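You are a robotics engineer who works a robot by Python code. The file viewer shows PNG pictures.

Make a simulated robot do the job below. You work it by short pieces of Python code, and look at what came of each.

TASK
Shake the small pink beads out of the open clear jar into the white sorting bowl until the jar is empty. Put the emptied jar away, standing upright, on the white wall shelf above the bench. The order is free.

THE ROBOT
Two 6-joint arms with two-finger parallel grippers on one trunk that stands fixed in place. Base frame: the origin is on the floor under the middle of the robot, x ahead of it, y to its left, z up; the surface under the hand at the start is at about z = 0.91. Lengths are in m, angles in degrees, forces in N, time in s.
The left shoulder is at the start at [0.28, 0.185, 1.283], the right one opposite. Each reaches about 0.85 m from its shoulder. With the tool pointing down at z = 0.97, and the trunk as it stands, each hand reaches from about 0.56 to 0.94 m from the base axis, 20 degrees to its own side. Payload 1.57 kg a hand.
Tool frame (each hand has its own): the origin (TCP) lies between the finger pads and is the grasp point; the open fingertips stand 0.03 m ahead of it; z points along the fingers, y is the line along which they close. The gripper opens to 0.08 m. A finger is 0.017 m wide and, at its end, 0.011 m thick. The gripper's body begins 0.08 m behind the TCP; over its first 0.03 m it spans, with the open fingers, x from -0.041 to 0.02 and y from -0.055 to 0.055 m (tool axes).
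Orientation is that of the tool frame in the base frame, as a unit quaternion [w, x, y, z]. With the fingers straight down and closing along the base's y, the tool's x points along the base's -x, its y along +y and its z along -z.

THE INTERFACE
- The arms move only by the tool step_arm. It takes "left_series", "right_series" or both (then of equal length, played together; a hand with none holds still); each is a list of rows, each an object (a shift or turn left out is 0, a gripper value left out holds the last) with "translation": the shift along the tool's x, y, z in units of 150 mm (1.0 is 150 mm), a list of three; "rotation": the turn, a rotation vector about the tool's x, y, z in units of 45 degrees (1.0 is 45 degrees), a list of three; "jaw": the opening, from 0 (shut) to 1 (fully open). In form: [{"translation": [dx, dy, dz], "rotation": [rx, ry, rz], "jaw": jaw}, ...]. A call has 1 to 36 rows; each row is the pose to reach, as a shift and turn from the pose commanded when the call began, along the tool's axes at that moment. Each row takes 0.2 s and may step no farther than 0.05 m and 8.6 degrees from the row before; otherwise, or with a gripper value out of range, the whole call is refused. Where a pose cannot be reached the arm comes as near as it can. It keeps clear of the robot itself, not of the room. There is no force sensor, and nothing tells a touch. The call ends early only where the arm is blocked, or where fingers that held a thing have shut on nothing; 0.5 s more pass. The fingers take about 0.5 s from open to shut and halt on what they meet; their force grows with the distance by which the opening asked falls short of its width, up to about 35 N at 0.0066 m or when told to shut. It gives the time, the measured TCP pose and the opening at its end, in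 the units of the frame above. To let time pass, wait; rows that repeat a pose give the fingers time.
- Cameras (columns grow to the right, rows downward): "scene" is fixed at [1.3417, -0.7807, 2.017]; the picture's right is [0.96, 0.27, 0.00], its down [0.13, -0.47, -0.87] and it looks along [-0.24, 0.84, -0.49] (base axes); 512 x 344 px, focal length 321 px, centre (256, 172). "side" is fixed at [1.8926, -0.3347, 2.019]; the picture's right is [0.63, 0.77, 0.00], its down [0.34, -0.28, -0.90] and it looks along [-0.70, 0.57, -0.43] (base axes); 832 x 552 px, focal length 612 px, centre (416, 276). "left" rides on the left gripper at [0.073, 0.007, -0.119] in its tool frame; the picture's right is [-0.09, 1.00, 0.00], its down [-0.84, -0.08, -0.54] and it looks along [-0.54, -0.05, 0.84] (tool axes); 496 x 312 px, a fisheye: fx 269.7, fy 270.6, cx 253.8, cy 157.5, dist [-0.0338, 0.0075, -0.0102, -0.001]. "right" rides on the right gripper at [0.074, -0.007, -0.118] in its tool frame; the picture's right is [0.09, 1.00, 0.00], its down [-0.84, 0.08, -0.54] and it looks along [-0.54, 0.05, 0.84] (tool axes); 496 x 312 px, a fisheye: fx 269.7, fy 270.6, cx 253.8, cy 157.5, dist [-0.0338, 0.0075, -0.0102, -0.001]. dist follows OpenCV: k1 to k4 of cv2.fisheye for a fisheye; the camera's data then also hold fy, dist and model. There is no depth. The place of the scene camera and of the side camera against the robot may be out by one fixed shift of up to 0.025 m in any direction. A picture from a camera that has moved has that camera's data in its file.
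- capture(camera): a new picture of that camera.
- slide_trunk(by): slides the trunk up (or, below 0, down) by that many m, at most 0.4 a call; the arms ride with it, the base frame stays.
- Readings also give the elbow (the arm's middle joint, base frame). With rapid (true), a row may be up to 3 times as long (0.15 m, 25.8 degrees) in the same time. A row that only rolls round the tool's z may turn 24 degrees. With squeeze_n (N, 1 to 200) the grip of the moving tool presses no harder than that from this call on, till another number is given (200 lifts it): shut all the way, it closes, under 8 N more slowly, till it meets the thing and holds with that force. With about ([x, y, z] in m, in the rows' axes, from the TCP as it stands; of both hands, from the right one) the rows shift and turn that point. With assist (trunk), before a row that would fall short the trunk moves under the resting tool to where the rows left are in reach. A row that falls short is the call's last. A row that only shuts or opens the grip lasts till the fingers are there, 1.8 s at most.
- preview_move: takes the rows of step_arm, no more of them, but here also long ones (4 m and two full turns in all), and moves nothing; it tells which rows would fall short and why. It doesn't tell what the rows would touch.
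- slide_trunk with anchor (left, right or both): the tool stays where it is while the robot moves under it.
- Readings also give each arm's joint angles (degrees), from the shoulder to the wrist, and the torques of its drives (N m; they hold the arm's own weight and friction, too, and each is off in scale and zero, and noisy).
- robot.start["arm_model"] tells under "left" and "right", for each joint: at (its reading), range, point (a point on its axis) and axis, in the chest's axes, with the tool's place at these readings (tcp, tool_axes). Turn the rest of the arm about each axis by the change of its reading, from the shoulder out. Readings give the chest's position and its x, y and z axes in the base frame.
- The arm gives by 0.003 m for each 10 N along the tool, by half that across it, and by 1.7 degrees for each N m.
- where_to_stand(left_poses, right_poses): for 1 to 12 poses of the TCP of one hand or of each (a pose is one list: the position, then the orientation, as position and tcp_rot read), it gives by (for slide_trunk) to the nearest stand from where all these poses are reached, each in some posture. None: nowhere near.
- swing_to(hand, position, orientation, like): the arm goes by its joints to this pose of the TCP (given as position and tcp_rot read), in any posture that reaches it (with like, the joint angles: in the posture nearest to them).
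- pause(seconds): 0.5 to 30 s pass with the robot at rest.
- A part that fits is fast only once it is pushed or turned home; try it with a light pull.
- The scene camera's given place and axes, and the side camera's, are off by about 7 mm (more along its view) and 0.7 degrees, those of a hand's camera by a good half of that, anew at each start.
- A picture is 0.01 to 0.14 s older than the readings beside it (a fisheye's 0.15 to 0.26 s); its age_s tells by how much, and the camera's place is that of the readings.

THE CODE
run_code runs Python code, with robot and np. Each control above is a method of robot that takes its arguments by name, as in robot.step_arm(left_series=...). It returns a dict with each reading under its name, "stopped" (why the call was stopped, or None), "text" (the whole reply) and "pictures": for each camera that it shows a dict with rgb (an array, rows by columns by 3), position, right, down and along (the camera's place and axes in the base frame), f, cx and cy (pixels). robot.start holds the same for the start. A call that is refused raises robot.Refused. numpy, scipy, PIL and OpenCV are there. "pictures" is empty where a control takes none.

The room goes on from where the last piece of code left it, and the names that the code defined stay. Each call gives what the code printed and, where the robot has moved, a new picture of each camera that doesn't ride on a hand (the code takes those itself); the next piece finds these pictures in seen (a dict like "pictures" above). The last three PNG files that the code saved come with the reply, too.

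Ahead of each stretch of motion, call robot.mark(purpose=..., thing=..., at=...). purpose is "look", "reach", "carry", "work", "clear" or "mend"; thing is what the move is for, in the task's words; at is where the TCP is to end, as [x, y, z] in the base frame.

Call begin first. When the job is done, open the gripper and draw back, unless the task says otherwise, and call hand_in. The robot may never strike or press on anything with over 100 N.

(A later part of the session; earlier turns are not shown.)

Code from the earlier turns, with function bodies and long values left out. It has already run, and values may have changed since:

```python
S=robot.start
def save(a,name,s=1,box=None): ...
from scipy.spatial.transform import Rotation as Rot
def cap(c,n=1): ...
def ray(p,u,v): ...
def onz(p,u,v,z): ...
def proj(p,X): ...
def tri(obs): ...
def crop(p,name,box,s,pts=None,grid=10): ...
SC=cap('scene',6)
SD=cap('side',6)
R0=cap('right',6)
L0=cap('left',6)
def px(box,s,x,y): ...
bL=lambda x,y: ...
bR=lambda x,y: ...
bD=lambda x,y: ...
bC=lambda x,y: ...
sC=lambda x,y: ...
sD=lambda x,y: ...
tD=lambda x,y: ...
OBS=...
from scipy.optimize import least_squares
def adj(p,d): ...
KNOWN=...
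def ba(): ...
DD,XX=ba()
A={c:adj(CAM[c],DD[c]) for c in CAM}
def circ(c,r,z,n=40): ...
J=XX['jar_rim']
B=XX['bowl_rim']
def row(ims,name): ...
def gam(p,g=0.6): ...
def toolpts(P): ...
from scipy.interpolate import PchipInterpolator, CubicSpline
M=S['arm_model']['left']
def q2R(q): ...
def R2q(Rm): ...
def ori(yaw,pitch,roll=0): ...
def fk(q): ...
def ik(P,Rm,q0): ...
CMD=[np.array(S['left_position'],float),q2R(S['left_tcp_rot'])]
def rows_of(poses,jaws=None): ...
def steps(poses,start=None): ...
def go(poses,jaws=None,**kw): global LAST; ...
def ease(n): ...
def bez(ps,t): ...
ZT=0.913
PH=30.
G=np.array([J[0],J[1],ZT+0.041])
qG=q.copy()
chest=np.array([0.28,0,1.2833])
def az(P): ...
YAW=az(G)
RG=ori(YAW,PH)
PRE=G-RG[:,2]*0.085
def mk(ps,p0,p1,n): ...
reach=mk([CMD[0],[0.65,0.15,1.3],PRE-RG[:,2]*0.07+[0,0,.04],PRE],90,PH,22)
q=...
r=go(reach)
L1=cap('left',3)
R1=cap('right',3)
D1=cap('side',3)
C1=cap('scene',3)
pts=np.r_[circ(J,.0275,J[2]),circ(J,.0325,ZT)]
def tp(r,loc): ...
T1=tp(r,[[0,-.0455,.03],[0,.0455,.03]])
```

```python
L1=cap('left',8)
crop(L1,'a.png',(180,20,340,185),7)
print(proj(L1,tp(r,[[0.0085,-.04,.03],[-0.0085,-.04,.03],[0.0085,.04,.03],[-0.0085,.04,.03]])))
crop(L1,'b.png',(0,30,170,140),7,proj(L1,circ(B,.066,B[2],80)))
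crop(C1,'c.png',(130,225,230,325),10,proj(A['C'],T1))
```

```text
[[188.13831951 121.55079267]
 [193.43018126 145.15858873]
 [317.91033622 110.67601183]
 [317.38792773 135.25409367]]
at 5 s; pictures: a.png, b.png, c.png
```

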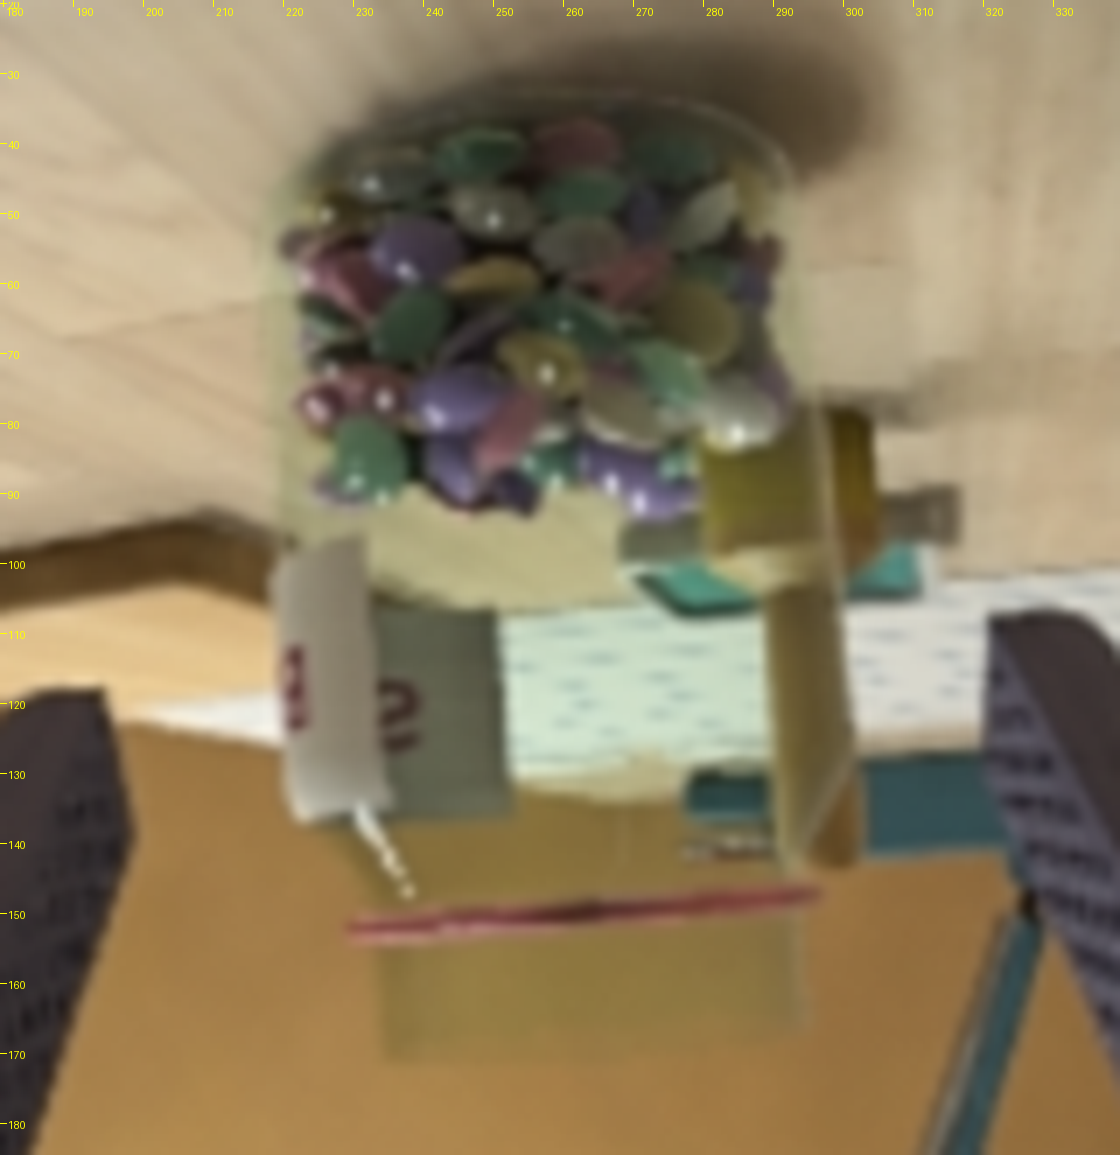

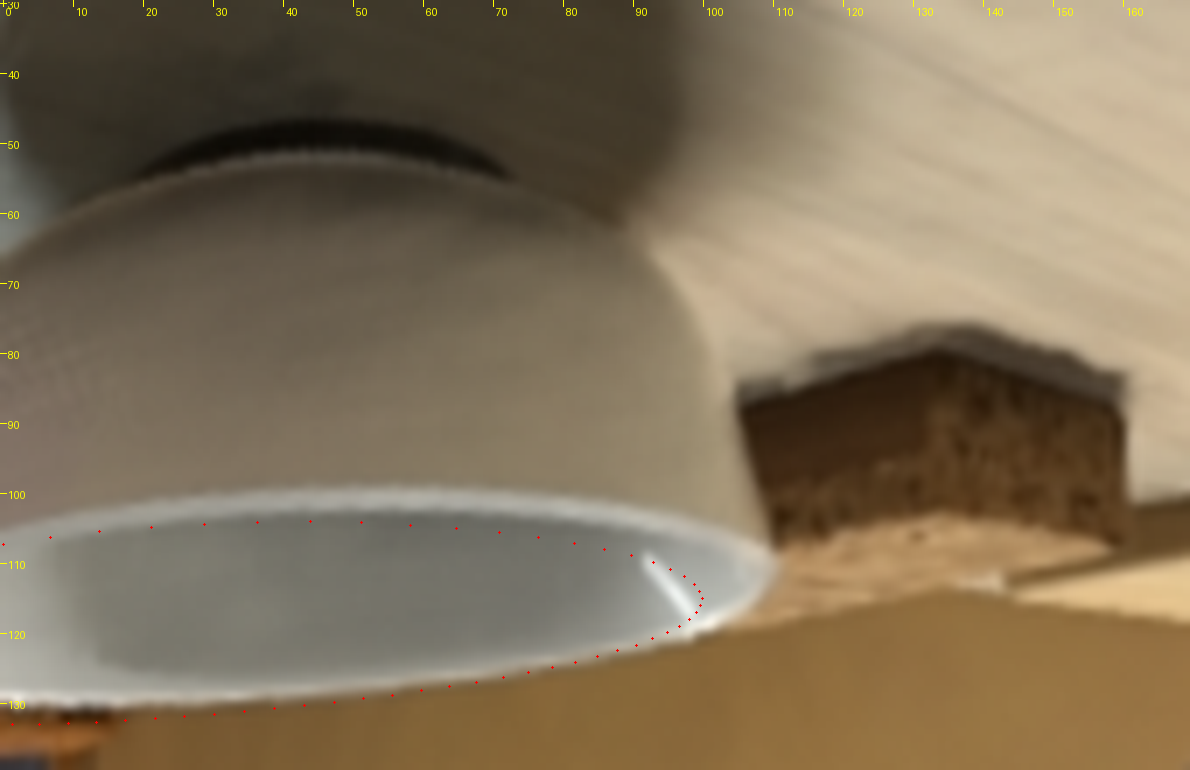

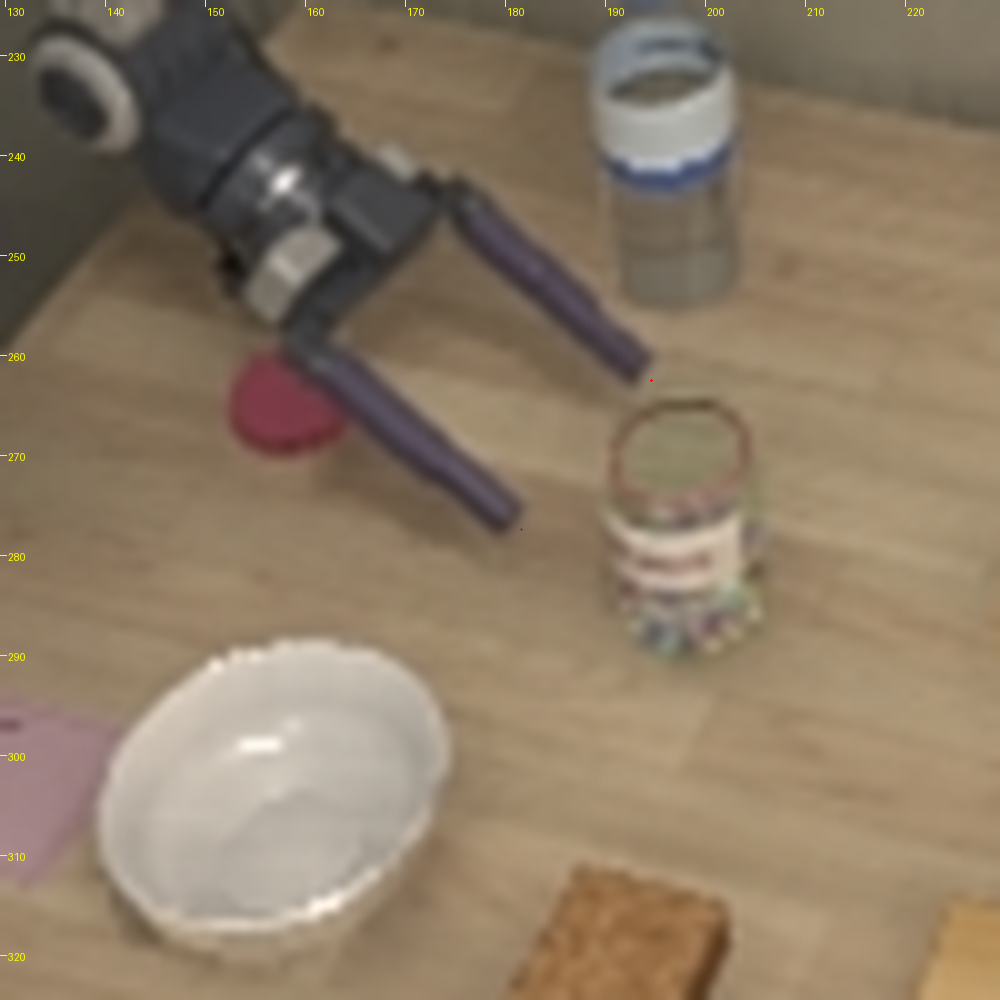

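```python
def adjc(p,d):
    Rc=np.stack([p['right'],p['down'],p['along']],1); return adj(p,np.r_[Rc@d[:3],Rc@d[3:]])
PIC=dict(L=L0,R=R0,D=SD,C=SC,L1=L1)
jz=lambda x,y:px((180,20),7,x,y); bz=lambda x,y:px((0,30),7,x,y); r6=lambda x,y:px((260,0),6,x,y); d6=lambda x,y:px((150,380),6,x,y); c10=lambda x,y:px((130,225),10,x,y)
OBS['jar_rim']['L1']=jz(584,914); OBS['stamp']['L1']=jz(820,862); OBS.pop('bowl_rim',None)
def pose(r,h='left'): return np.array(r[h+'_position']),q2R(r[h+'_tcp_rot'])
pL0,pR0,pL1=pose(S),pose(S,'right'),pose(r)
TIP=[('D',pL0,-1,KNOWN[0][2]),('D',pR0,-1,KNOWN[1][2]),('D',pR0,1,KNOWN[2][2]),('C',pL0,-1,KNOWN[3][2]),('C',pL0,1,KNOWN[4][2]),('C',pR0,-1,KNOWN[5][2]),('C',pR0,1,KNOWN[6][2]),
('D',pL1,-1,d6(562,618)),('D',pL1,1,d6(794,533)),('C',pL1,-1,c10(511,520)),('C',pL1,1,c10(642,369)),('R',pL1,1,r6(872,664))]
RIM=[('L1',bz(*a)) for a in[(0,528),(200,497),(400,488),(600,500),(720,525),(778,562),(720,630),(500,678),(250,703),(30,708)]]+[('R',r6(*a)) for a in[(69,365),(288,151),(498,360),(280,571)]]+[('D',d6(*a)) for a in[(36,803),(285,628),(403,722),(157,896)]]
def ba2():
    names=list(OBS);X0=np.array([tri([(PIC[c],*uv) for c,uv in OBS[k].items()])[0] for k in names]);cs='LRDC'
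    def f(x):
        D={c:x[6*i:6*i+6] for i,c in enumerate(cs)}; sh=x[24:27]; tl=x[27]; bw=x[28:32]; X=dict(zip(names,x[32:].reshape(-1,3)))
        A={c:adjc(PIC[c],D[c[0]]) for c in PIC}; r=[]
        for k in names:
            for c,uv in OBS[k].items(): r+=list((proj(A[c],X[k])[0]-uv)/0.5)
        for c,(P,Rm),s,uv in TIP: r+=list((proj(A[c],P+Rm@[0,s*.0455,tl])[0]-uv)/0.6)
        for c,uv in RIM:
            o,d=ray(A[c],*uv); Q=circ(bw,bw[3],bw[2],3000)-o; Q/=np.linalg.norm(Q,axis=1)[:,None]
            r.append(np.linalg.norm(Q-d,axis=1).min()*A[c]['f']/0.8)
        for s,uv in((-1,(196.4,128.2)),(1,(320.3,118.5))):
            r+=list((proj(A['L1'],pL1[0]+pL1[1]@[0,s*.04,tl])[0]-uv)/np.array([1.5,3]))
        for c in cs:
            Rc=np.stack([PIC[c][k] for k in('right','down','along')],1)
            if c in 'CD': r+=list((Rc@D[c][:3]-sh)/0.007)+list(D[c][3:]/np.radians(.6))
            else: r+=list(D[c][:3]/0.003)+list(D[c][3:]/np.radians(.35))
        r+=list(sh/0.015)+[(tl-.028)/.003]
        for k in('sh2','sh3','sh4'): r.append((X[k][2]-X['sh1'][2])/0.0005)
        for k in('tcornerL','card1','card2','card3'): r.append((X[k][2]-X['tcornerR'][2])/0.001)
        return np.array(r)
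    s=least_squares(f,np.r_[np.zeros(27),.028,B,.067,X0.ravel()],loss='soft_l1',x_scale=0.01,max_nfev=150)
    print('cost',s.cost,len(s.fun),np.abs(s.fun).max(),'tl',s.x[27],'bowl',s.x[28:32].round(4))
    D={c:s.x[6*i:6*i+6] for i,c in enumerate(cs)}
    for c in cs: print(c,D[c][:3].round(4),np.degrees(D[c][3:]).round(2))
    X=dict(zip(names,s.x[32:].reshape(-1,3)))
    for k in names: print(k,X[k].round(4))
    return D,X,s.x[28:32]
DC,XX,BW=ba2()
AL=adjc(L1,DC['L']);J=XX['jar_rim']
def onplane(p,uv,P,n):
    o,d=ray(p,*uv); return o+d*((P-o)@n)/(d@n)
h=np.array([np.cos(np.radians(YAW)),np.sin(np.radians(YAW)),0]);sv=np.array([-h[1],h[0],0])
for nm,a in dict(ringL=(347,934),ringR=(820,894),topL=(385,1060),topR=(808,1025),shL=(290,805),shR=(857,755),baseL=(255,230),baseR=(797,175),midL=(268,560),midR=(838,560)).items():
    X=onplane(AL,jz(*a),J,h); print(nm,round((X-J)@sv,4),round(X[2],4))
print('base front',onplane(AL,jz(560,88),J-h*0.031,h))
```

```text
cost 31.152015955190777 179 3.323363256053038 tl 0.027267845739138662 bowl [ 0.767  -0.0795  0.9602  0.0666]
L [-0.0025  0.0058 -0.01  ] [ 0.   -0.11  0.32]
R [0.0038 0.0038 0.001 ] [-0.27  0.09  0.32]
D [ 0.003  -0.0172  0.0037] [-0.19  0.17  0.32]
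C [-0.0024 -0.014   0.005 ] [-0.75  0.84 -0.46]
jar_rim [0.8682 0.0797 1.0027]
lid [0.6484 0.1312 0.9235]
cap [0.7798 0.2607 1.109 ]
glass [1.0101 0.2788 1.0198]
tcornerR [ 0.4984 -0.219   0.9106]
tcornerL [0.5043 0.3971 0.9106]
card1 [ 0.5535 -0.1137  0.9105]
card2 [ 0.5569 -0.0414  0.9108]
card3 [ 0.6776 -0.1163  0.9107]
stamp [1.0185 0.0986 0.9992]
sh1 [0.7499 0.1606 1.5707]
sh2 [0.7524 0.3991 1.5706]
sh3 [1.6492 0.1541 1.5707]
sh4 [1.652  0.3916 1.5706]
gluetip [0.9716 0.2997 1.7472]
stick [1.0712 0.279  1.6677]
wcap [1.2061 0.2877 1.6888]
ringL -0.0285 1.0029
ringR 0.0284 1.0027
topL -0.0252 1.0183
topR 0.0257 1.0182
shL -0.0341 0.9868
shR 0.0342 0.9865
baseL -0.0337 0.9136
baseR 0.0347 0.9127
midL -0.0346 0.9568
midR 0.0342 0.9629
base front [0.8387333  0.09088388 0.91213031]
at 5 s; pictures: none, as the robot has not moved
```

```python
ZT=0.911
G=np.array([J[0],J[1],ZT+0.043])
robot.mark(purpose='reach',thing='open clear jar',at=G.tolist())
P0=CMD[0].copy()
ps=[(P0+(G-P0)*t,RG) for t in ease(6)]+[(G,RG)]
r=go(ps,[None]*6+[0],squeeze_n=25)
rG=r
L2=cap('left',4);R2=cap('right',3);D2=cap('side',3)
pts=np.r_[circ(J,.0285,J[2]),circ(J,.034,ZT),circ(J,.0255,1.018)]
crop(L2,'a.png',(0,0,496,312),3,proj(adjc(L2,DC['L']),pts),grid=20)
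crop(D2,'b.png',(150,380,350,552),5,proj(adjc(D2,DC['D']),pts))
```

```text
None t 7.0 pos [0.8707, 0.079, 0.9534] err [ 0.0025 -0.0007 -0.0006] [-0.09  0.29  0.11] w 0.0661 
 [-10.1, 72.5, 0.0, 98.5, -0.1, -50.8, 0.2] [0.15, -16.24, 0.25, -2.45, -0.08, -0.91, -0.03] [0.2797, -0.0011, 1.2834]
at 7 s; pictures: scene, side, a.png, b.png
```

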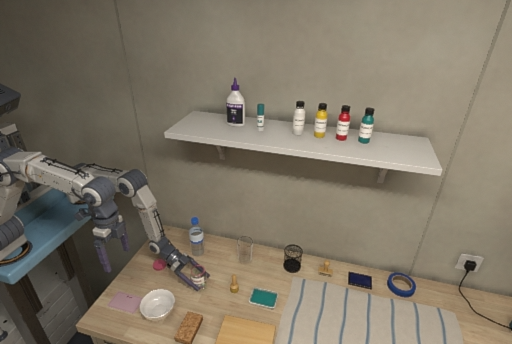

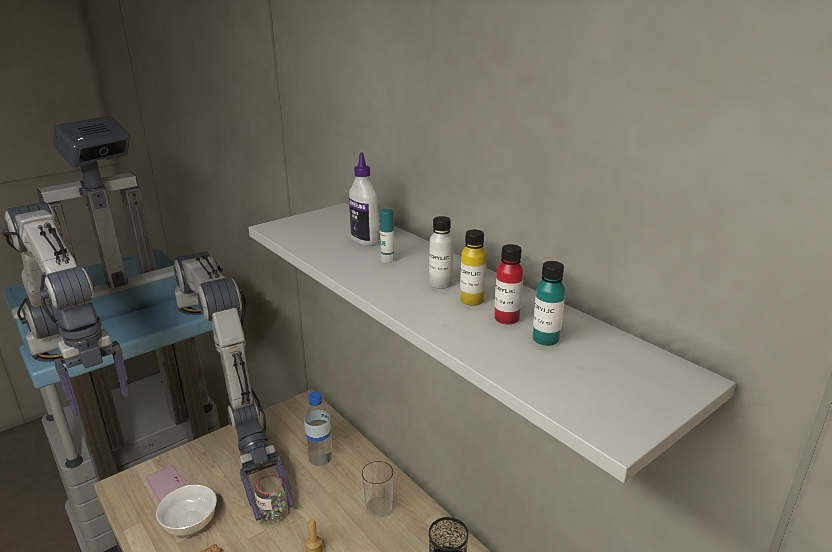

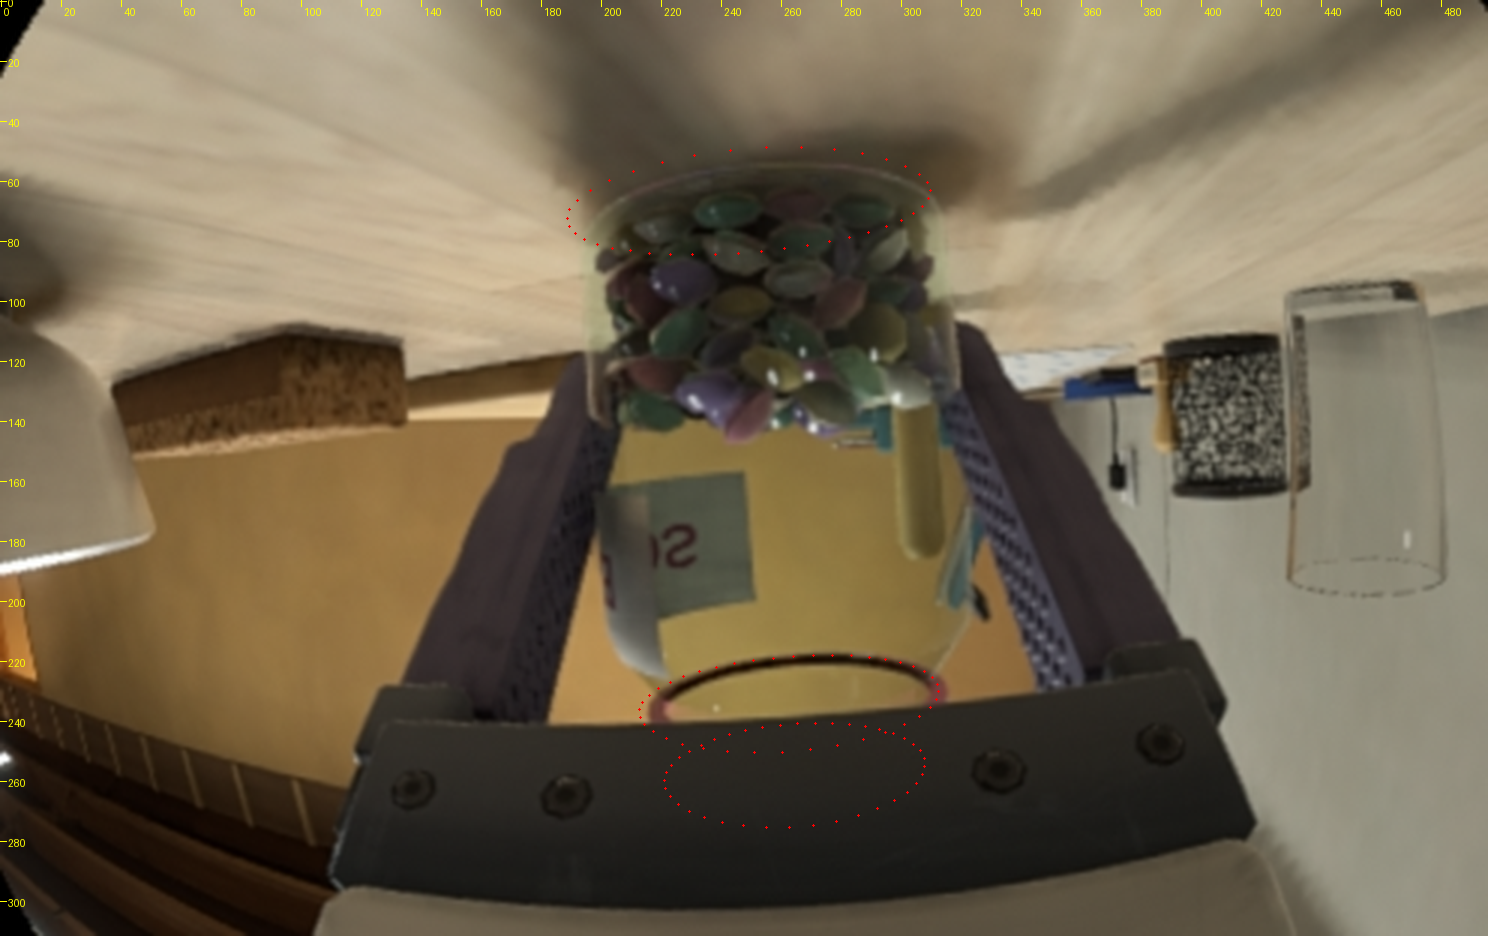

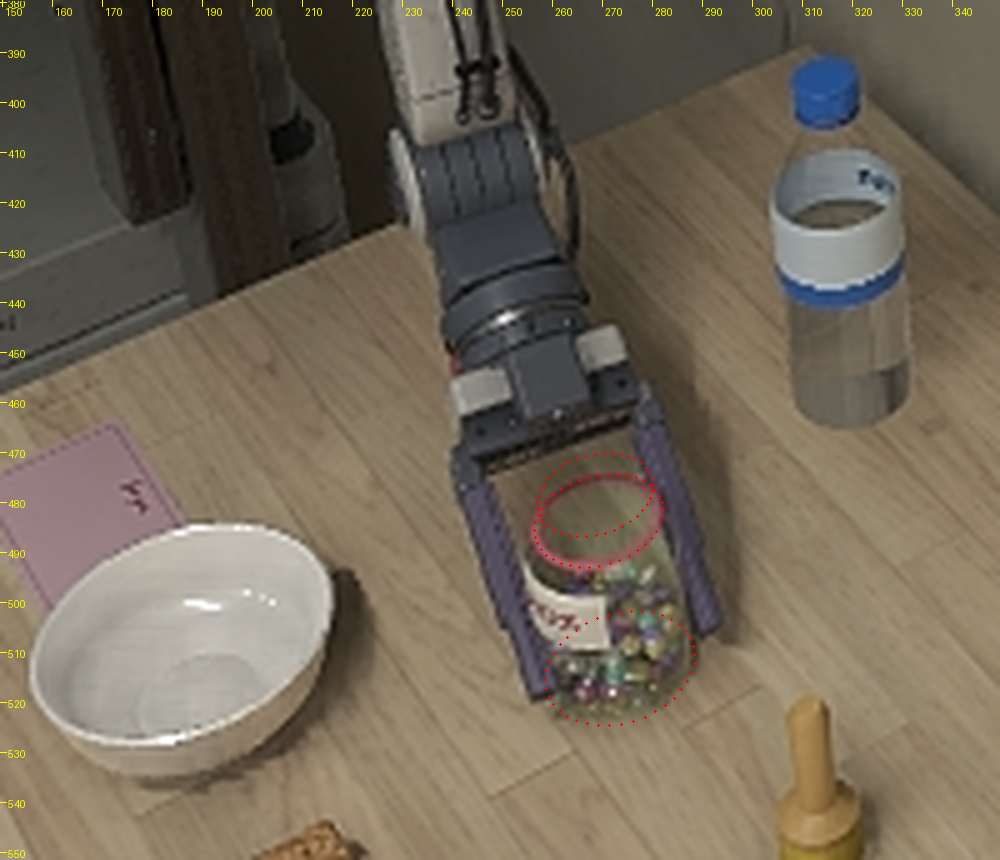

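```python
Pg,Rg=pose(rG)
ax_t=Rg.T@np.array([0,0,1.]); base_t=Rg.T@(np.array([J[0],J[1],0.912])-Pg); base_t[1]=0
print(ax_t,base_t)
e1=np.array([0,1.,0]);e2=np.cross(ax_t,e1)
def ring(hh,rr,n=36):
    t=np.linspace(0,2*np.pi,n,endpoint=False); return base_t+hh*ax_t+rr*(np.outer(np.cos(t),e1)+np.outer(np.sin(t),e2))
JAR=np.concatenate([ring(hh,.034) for hh in np.linspace(0,.075,20)]+[ring(.08,.031),ring(.085,.028),ring(.091,.0285),ring(.098,.0255),ring(.1065,.0255)])
def box(x,y,z,n=(5,5,8)): return np.array(np.meshgrid(np.linspace(*x,n[0]),np.linspace(*y,n[1]),np.linspace(*z,n[2]))).reshape(3,-1).T
def cyl(z0,z1,rr):
    t=np.linspace(0,2*np.pi,24);return np.concatenate([np.stack([rr*np.cos(t),rr*np.sin(t),np.full(24,z)],1) for z in np.linspace(z0,z1,8)])
HAND=np.concatenate([box((-.009,.009),(s*.033,s*.045),(0,.03)) for s in(-1,1)]+[box((-.012,.012),(s*.033,s*.048),(-.08,0),(5,4,20)) for s in(-1,1)]+[box((-.041,.02),(-.02,.02),(-.11,-.078)),box((-.02,.02),(-.055,.055),(-.12,-.075),(5,12,6)),cyl(-.26,-.12,.042),box((.06,.1),(-.01,.025),(-.15,-.11))])
ALL=np.r_[JAR,HAND]
BC=BW[:2];RIMZ=0.962
def clear(P,Rm,pts=ALL):
    W=P+pts@Rm.T; rr=np.linalg.norm(W[:,:2]-BC,axis=1)
    prof=np.array([(0.065,RIMZ),(.064,.955),(.062,.947),(.06,.94),(.055,.93),(.045,.922)])
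    return min(np.hypot(rr-a,W[:,2]-b).min() for a,b in prof),W[:,2].min()-0.912
mouth_t=base_t+.1065*ax_t
def lipinfo(Rm):
    a=Rm@ax_t; tilt=np.degrees(np.arccos(a[2])); d=np.r_[a[:2],0];d/=np.linalg.norm(d)
    dn=np.array([0,0,-1.])+a*a[2];dn/=np.linalg.norm(dn)
    return tilt,d,Rm@mouth_t+.024*dn
def pour_pose(yaw,p,roll,off,z):
    Rm=ori(yaw,p,roll);tilt,d,l=lipinfo(Rm); return np.r_[BC,z]-d*off-l,Rm
q=qG
for roll,p,off in[(50,27,.02),(60,25,.018),(70,23,.016),(80,21,.015),(90,19,.015),(100,16,.015),(110,13,.015),(120,10,.015),(130,7,.015),(140,4,.015),(150,2,.015),(160,0,.015),(168,0,.015)]:
    for z in np.arange(.96,1.1,.001):
        P,Rm=pour_pose(-20,p,roll,off,z)
        if clear(P,Rm)[0]>.008: break
    q,e=ik(P,Rm,q)
    print(roll,p,'tilt',lipinfo(Rm)[0].round(0),lipinfo(Rm)[1].round(2),'lipz',z.round(3),P.round(3),np.round(clear(P,Rm),3),q.round(0))
```

```text
[-0.86365768 -0.00236726 -0.50407323] [0.03705059 0.         0.01864847]
50 27 tilt 44.0 [-0.6 -0.8  0. ] lipz 1.051 [ 0.818 -0.015  1.02 ] [0.009 0.055] [-21.  62.   0. 112.   1. -57. -50.]
60 25 tilt 53.0 [-0.65 -0.76  0.  ] lipz 1.037 [ 0.823 -0.017  1.017] [0.008 0.053] [-21.  64.   0. 110.   1. -59. -60.]
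70 23 tilt 62.0 [-0.69 -0.73  0.  ] lipz 1.025 [ 0.827 -0.02   1.015] [0.008 0.05 ] [-21.  65.   0. 109.   1. -61. -70.]
80 21 tilt 71.0 [-0.72 -0.69  0.  ] lipz 1.013 [ 0.829 -0.023  1.015] [0.008 0.049] [-21.  66.   0. 108.   1. -64. -80.]
90 19 tilt 81.0 [-0.75 -0.66  0.  ] lipz 1.003 [ 0.831 -0.027  1.016] [0.008 0.051] [-22.  68.   0. 107.   2. -66. -90.]
100 16 tilt 90.0 [-0.79 -0.62  0.  ] lipz 0.992 [ 0.831 -0.032  1.016] [0.008 0.051] [ -22.   69.    0.  107.    2.  -70. -100.]
110 13 tilt 100.0 [-0.81 -0.58  0.  ] lipz 0.98 [ 0.83  -0.038  1.014] [0.008 0.051] [ -23.   72.    0.  105.    3.  -74. -110.]
120 10 tilt 110.0 [-0.84 -0.54  0.  ] lipz 0.97 [ 0.826 -0.045  1.014] [0.009 0.054] [ -24.   73.    0.  104.    5.  -78. -120.]
130 7 tilt 119.0 [-0.87 -0.49  0.  ] lipz 0.96 [ 0.821 -0.052  1.012] [0.009 0.047] [ -26.   76.    0.  103.    6.  -82. -130.]
140 4 tilt 129.0 [-0.9  -0.43  0.  ] lipz 0.96 [ 0.815 -0.059  1.018] [0.016 0.047] [ -27.   77.    0.  103.    7.  -86. -140.]
150 2 tilt 137.0 [-0.95 -0.33  0.  ] lipz 0.96 [ 0.808 -0.067  1.023] [0.019 0.047] [ -29.   77.    0.  103.    9.  -88. -150.]
160 0 tilt 144.0 [-0.98 -0.18  0.  ] lipz 0.96 [ 0.802 -0.075  1.026] [0.018 0.047] [ -30.   78.    0.  103.   10.  -91. -160.]
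168 0 tilt 148.0 [-1.    0.01  0.  ] lipz 0.96 [ 0.798 -0.081  1.027] [0.02  0.047] [ -32.   78.    0.  103.   12.  -91. -168.]
at 7 s; pictures: none, as the robot has not moved
```

```python
KR=np.array([70,80,90,100,110,120,130,140,150,160,168.])
fp=PchipInterpolator(KR,[23,21,19,16,13,10,7,4,2,0,0]); fz=PchipInterpolator(KR,[1.026,1.014,1.004,.993,.981,.972,.966,.965,.965,.965,.965])
def PP(roll,dz=0): return pour_pose(-20,float(fp(roll)),roll,.015,float(fz(roll))+dz)
Pe,Re=PP(85)
n=16;ps=[]
for i,t in enumerate(ease(n)):
    u=np.clip(((i+1)/n-.1)/.9,0,1);u=0.6*u*u*(3-2*u)+0.4*u
    ps.append((bez([G,G+[0,0,.07],Pe+[.015,.045,.012],Pe],t),ori(YAW+(-20-YAW)*t,PH+(float(fp(85))-PH)*u,85*u)))
print(steps(ps),np.round([clear(*p) for p in ps],3).T)
pv=robot.preview_move(left_series=rows_of(ps+[PP(x) for x in range(90,165,5)]))['text'];print(pv)
assert 'every row' in pv and min(clear(*p)[0] for p in ps)>.007
robot.mark(purpose='carry',thing='open clear jar to the white sorting bowl',at=Pe.tolist())
r=go(ps)
def look():
    global Ln,Rn,Dn
    Ln=cap('left',3);Rn=cap('right',3);Dn=cap('side',3);Cn=cap('scene',3)
    crop(Ln,'a.png',(0,0,496,312),3,grid=20)
    row([crop(Rn,None,(245,0,385,130),6),crop(Dn,None,(135,440,285,552),6)],'b.png')
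    crop(Cn,'c.png',(100,250,230,344),7)
look()
```

```text
(np.float64(0.013280249296212783), np.float64(8.135818805569945)) [[0.057 0.059 0.062 0.065 0.067 0.064 0.06  0.054 0.046 0.037 0.029 0.022
  0.017 0.013 0.011 0.01 ]
 [0.003 0.009 0.016 0.024 0.032 0.04  0.046 0.051 0.054 0.056 0.057 0.055
  0.053 0.052 0.051 0.051]]
every row is in reach
None t 10.7 pos [0.8313, -0.024, 1.0156] err [ 0.0007  0.0007 -0.0004] [ 0.04 -0.15 -0.02] w 0.0661 
 [-21.3, 67.0, 0.0, 108.0, 1.4, -65.0, -85.2] [0.65, -17.28, 0.3, -3.11, -0.09, -1.37, -0.06] [0.2798, -0.0011, 1.2833]
at 11 s; pictures: scene, side, a.png, b.png, c.png
```

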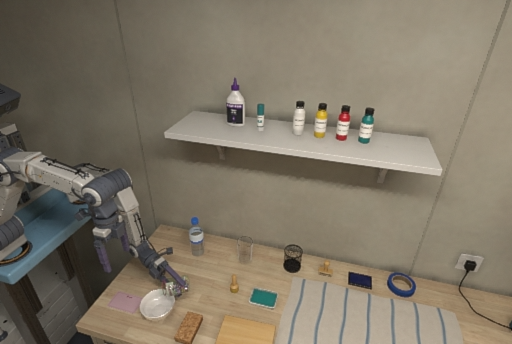

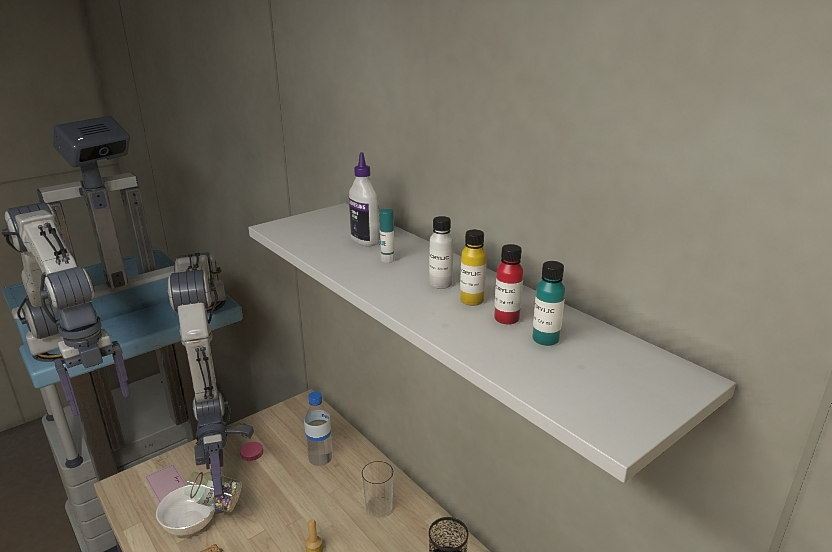

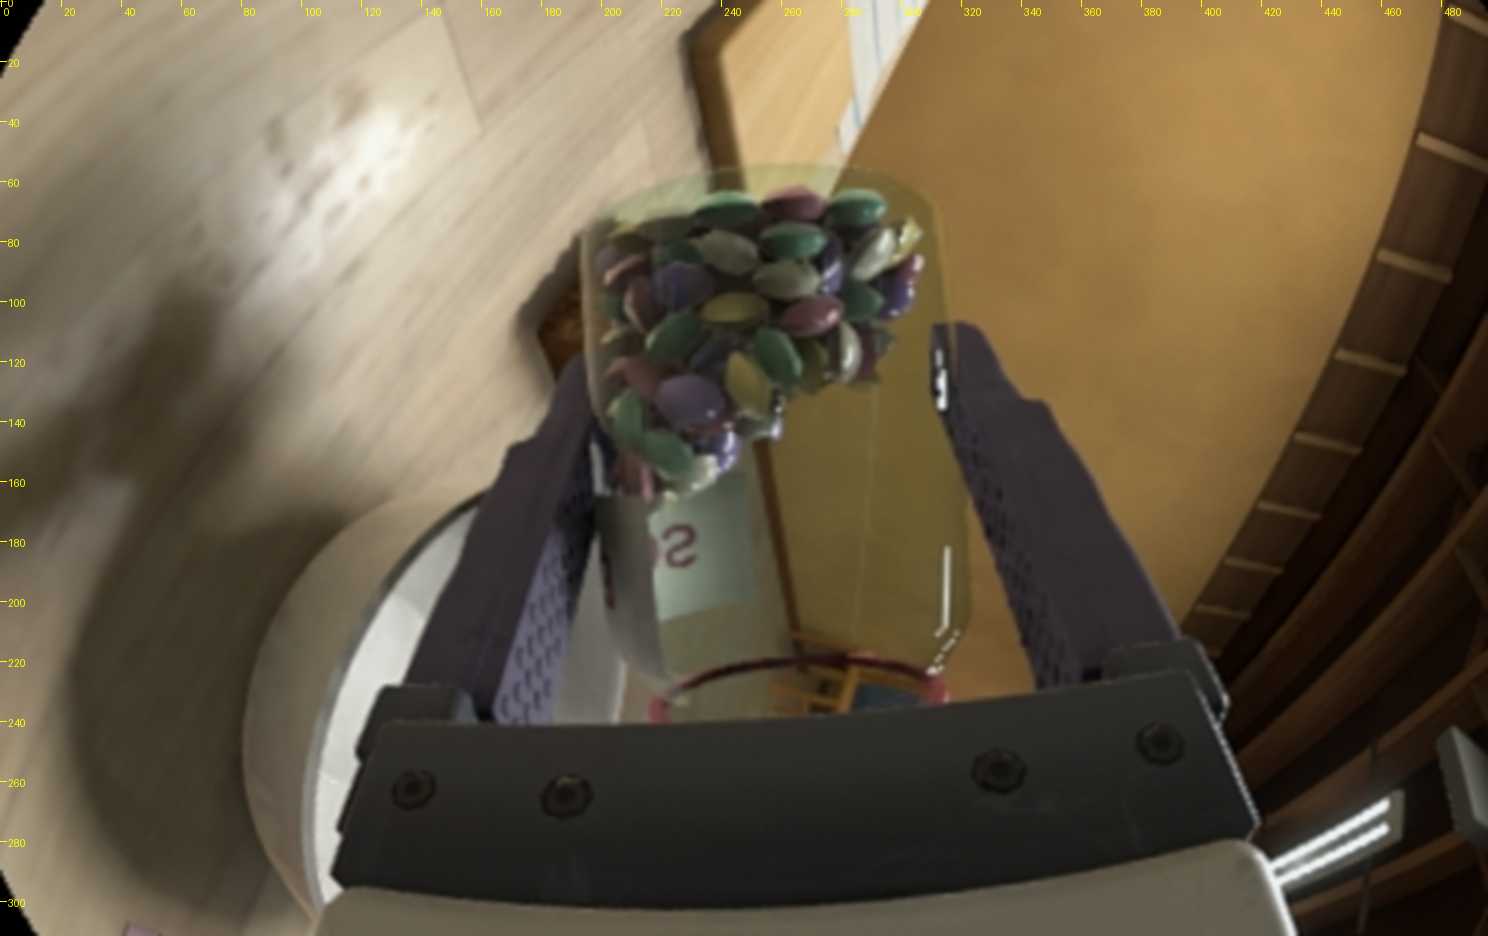

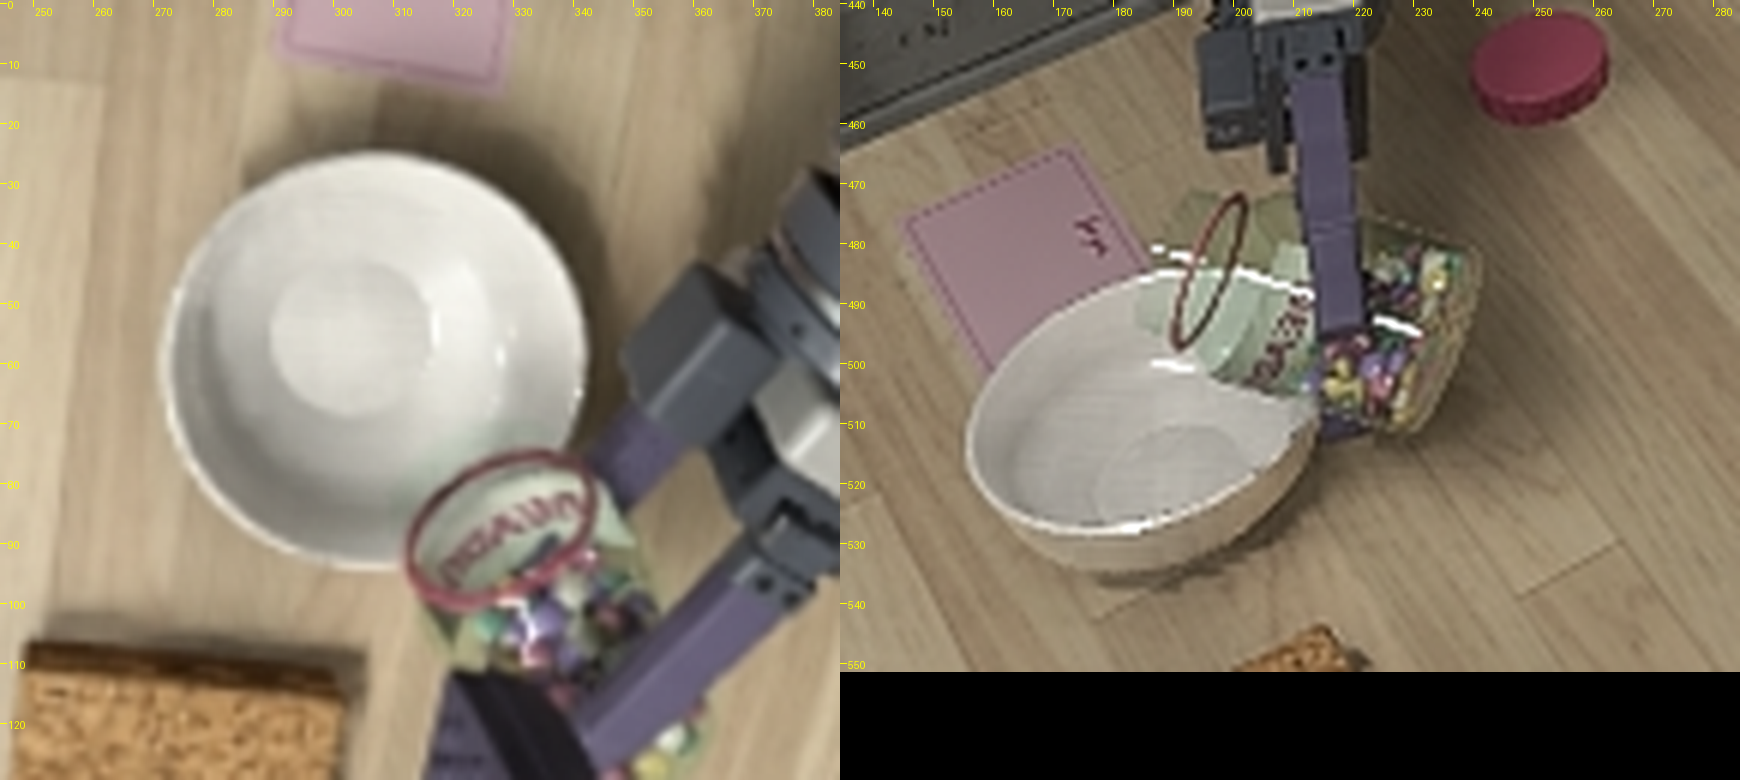

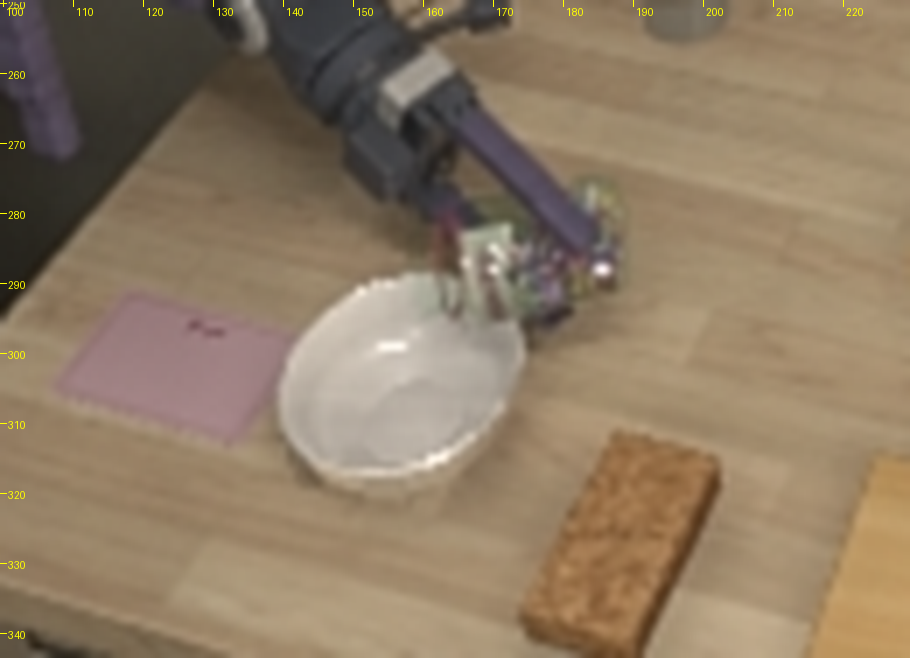

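```python
P,Rm=pose(r)
X=tri([(adjc(Rn,DC['R']),*px((245,0),6,501,531)),(adjc(Dn,DC['D']),*px((135,440),6,1211-840,272))])
print(X,P+Rm@(base_t+.091*ax_t))
assert np.linalg.norm(X[0]-(P+Rm@(base_t+.091*ax_t)))<.006
def shake(rolls,amps):
    out=[]
    for i,(ro,a) in enumerate(zip(rolls,amps)):
        P,Rm=PP(ro); out.append((P+(Rm@ax_t)*a*(-1.3 if i%2==0 else .7),Rm))
    return out
rolls=list(np.linspace(89,105,5))+list(np.linspace(106.5,122,17))
ps=shake(rolls,[0]*6+[.004]*15+[0])
print(steps(ps),np.round([clear(*p)[0] for p in ps],3))
assert min(clear(*p)[0] for p in ps)>.006
robot.mark(purpose='work',thing='shake the beads out of the jar into the white sorting bowl',at=ps[-1][0].tolist())
r=go(ps);look()
```

```text
(array([ 0.7937, -0.0558,  1.0285]), [0.0006, 0.0006]) [ 0.79416194 -0.054555    1.02801009]
(np.float64(0.008641156041819429), np.float64(4.190807210732118)) [0.009 0.009 0.009 0.009 0.009 0.009 0.012 0.007 0.012 0.007 0.013 0.007
 0.013 0.007 0.013 0.008 0.014 0.008 0.014 0.009 0.015 0.011]
None t 15.8 pos [0.8268, -0.0456, 1.0161] err [0.0017 0.0005 0.0001] [ 0.09  0.31 -0.01] w 0.0661 
 [-24.6, 73.4, 0.0, 104.5, 4.5, -78.2, -122.2] [-0.2, -16.86, 0.23, -2.48, 0.07, -1.58, -0.08] [0.2798, -0.0011, 1.2833]
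at 16 s; pictures: scene, side, a.png, b.png, c.png
```

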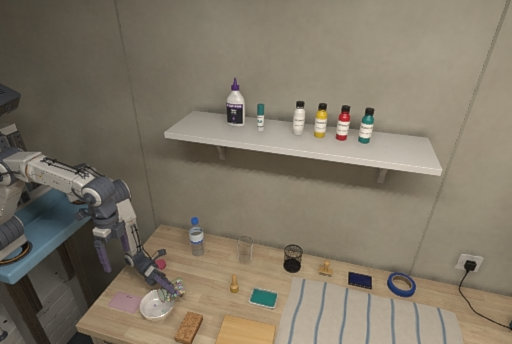

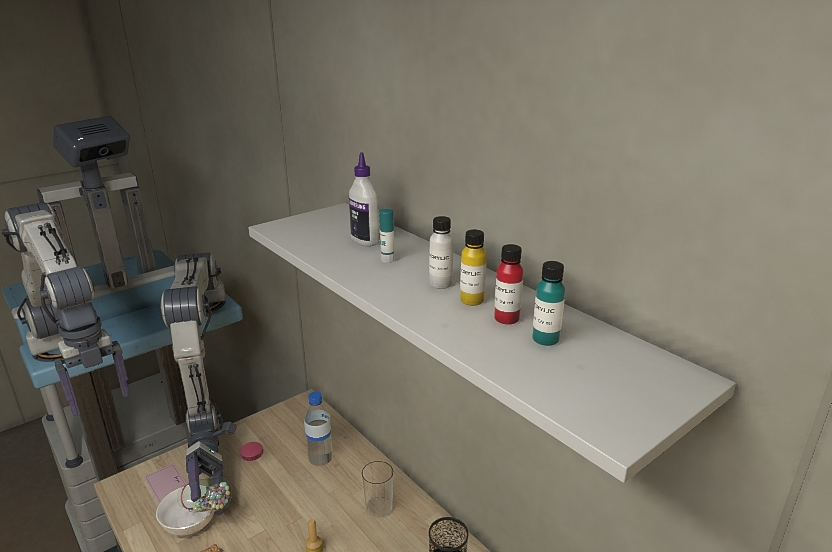

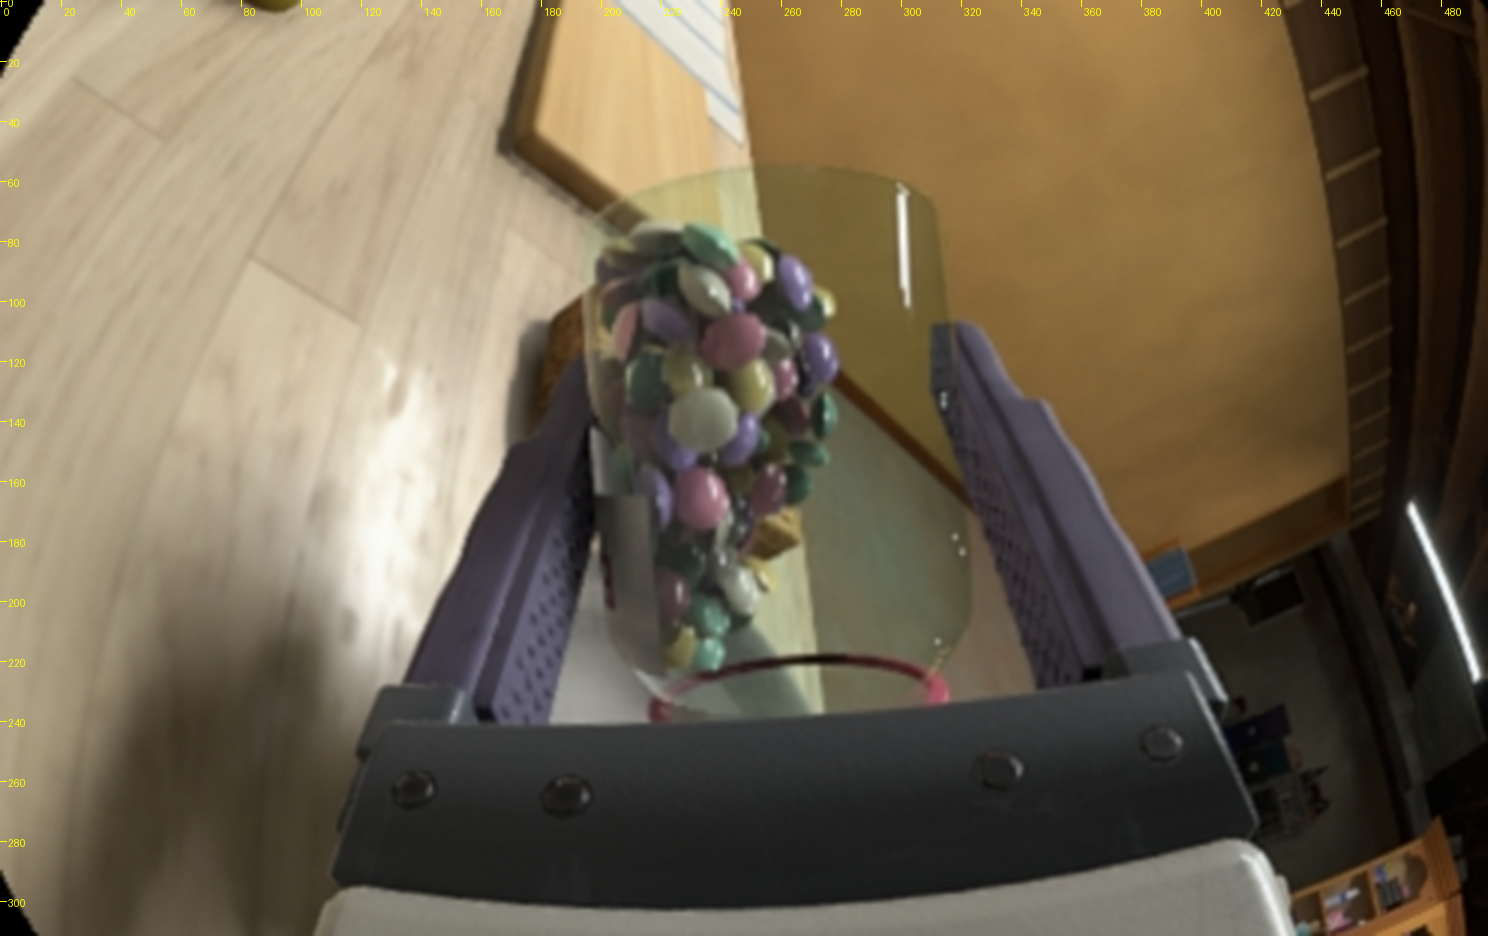

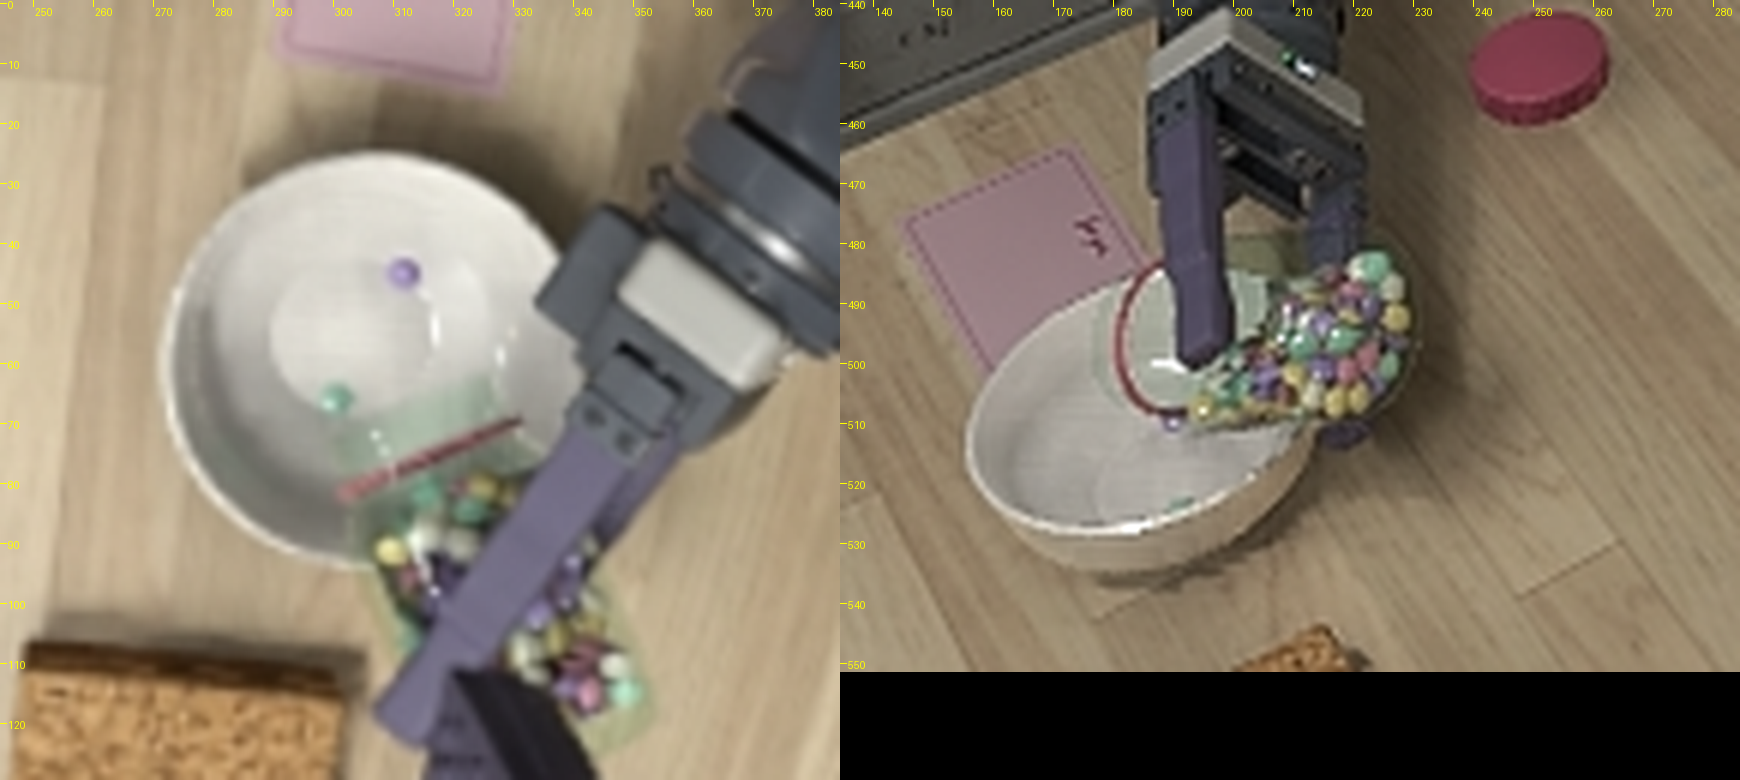

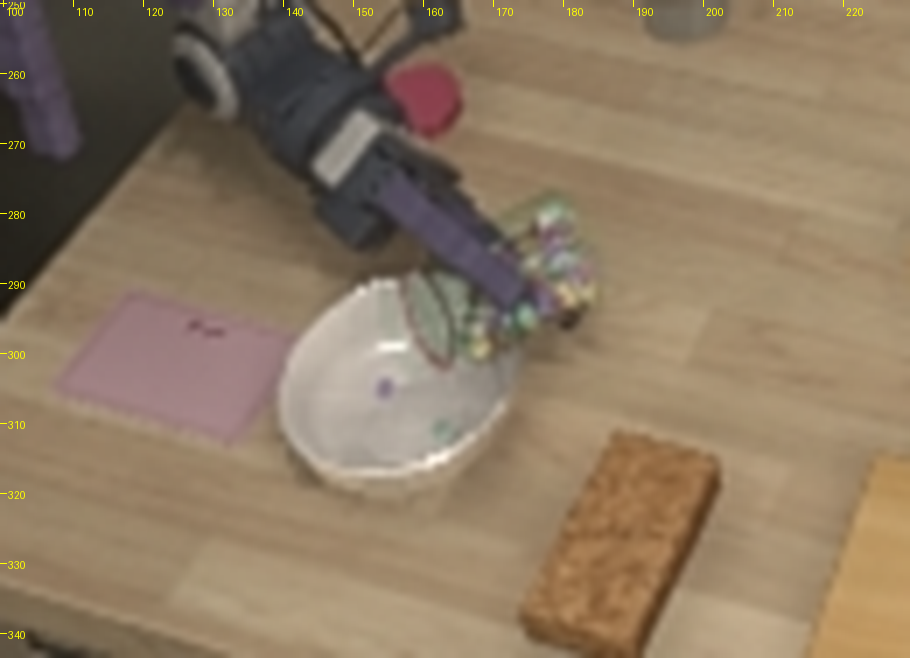

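```python
ps=shake(np.linspace(123,145,24),[.005]*23+[0])
print(steps(ps),np.round([clear(*p)[0] for p in ps],3))
assert min(clear(*p)[0] for p in ps)>.006
robot.mark(purpose='work',thing='shake the beads out of the jar into the white sorting bowl',at=ps[-1][0].tolist())
r=go(ps);look()
```

```text
(np.float64(0.010670564887123993), np.float64(1.0440295567448041)) [0.016 0.009 0.017 0.009 0.017 0.01  0.017 0.011 0.018 0.013 0.02  0.014
 0.021 0.015 0.022 0.016 0.023 0.017 0.024 0.018 0.025 0.019 0.026 0.023]
None t 21.8 pos [0.8112, -0.0623, 1.0257] err [-0.0003  0.0011 -0.0001] [ 0.07 -0.06  0.14] w 0.066 
 [-28.1, 76.0, 0.0, 104.1, 8.1, -87.2, -145.1] [-0.1, -17.33, 0.17, -2.06, 0.09, -1.27, -0.05] [0.2798, -0.0012, 1.2833]
at 23 s; pictures: scene, side, a.png, b.png, c.png
```

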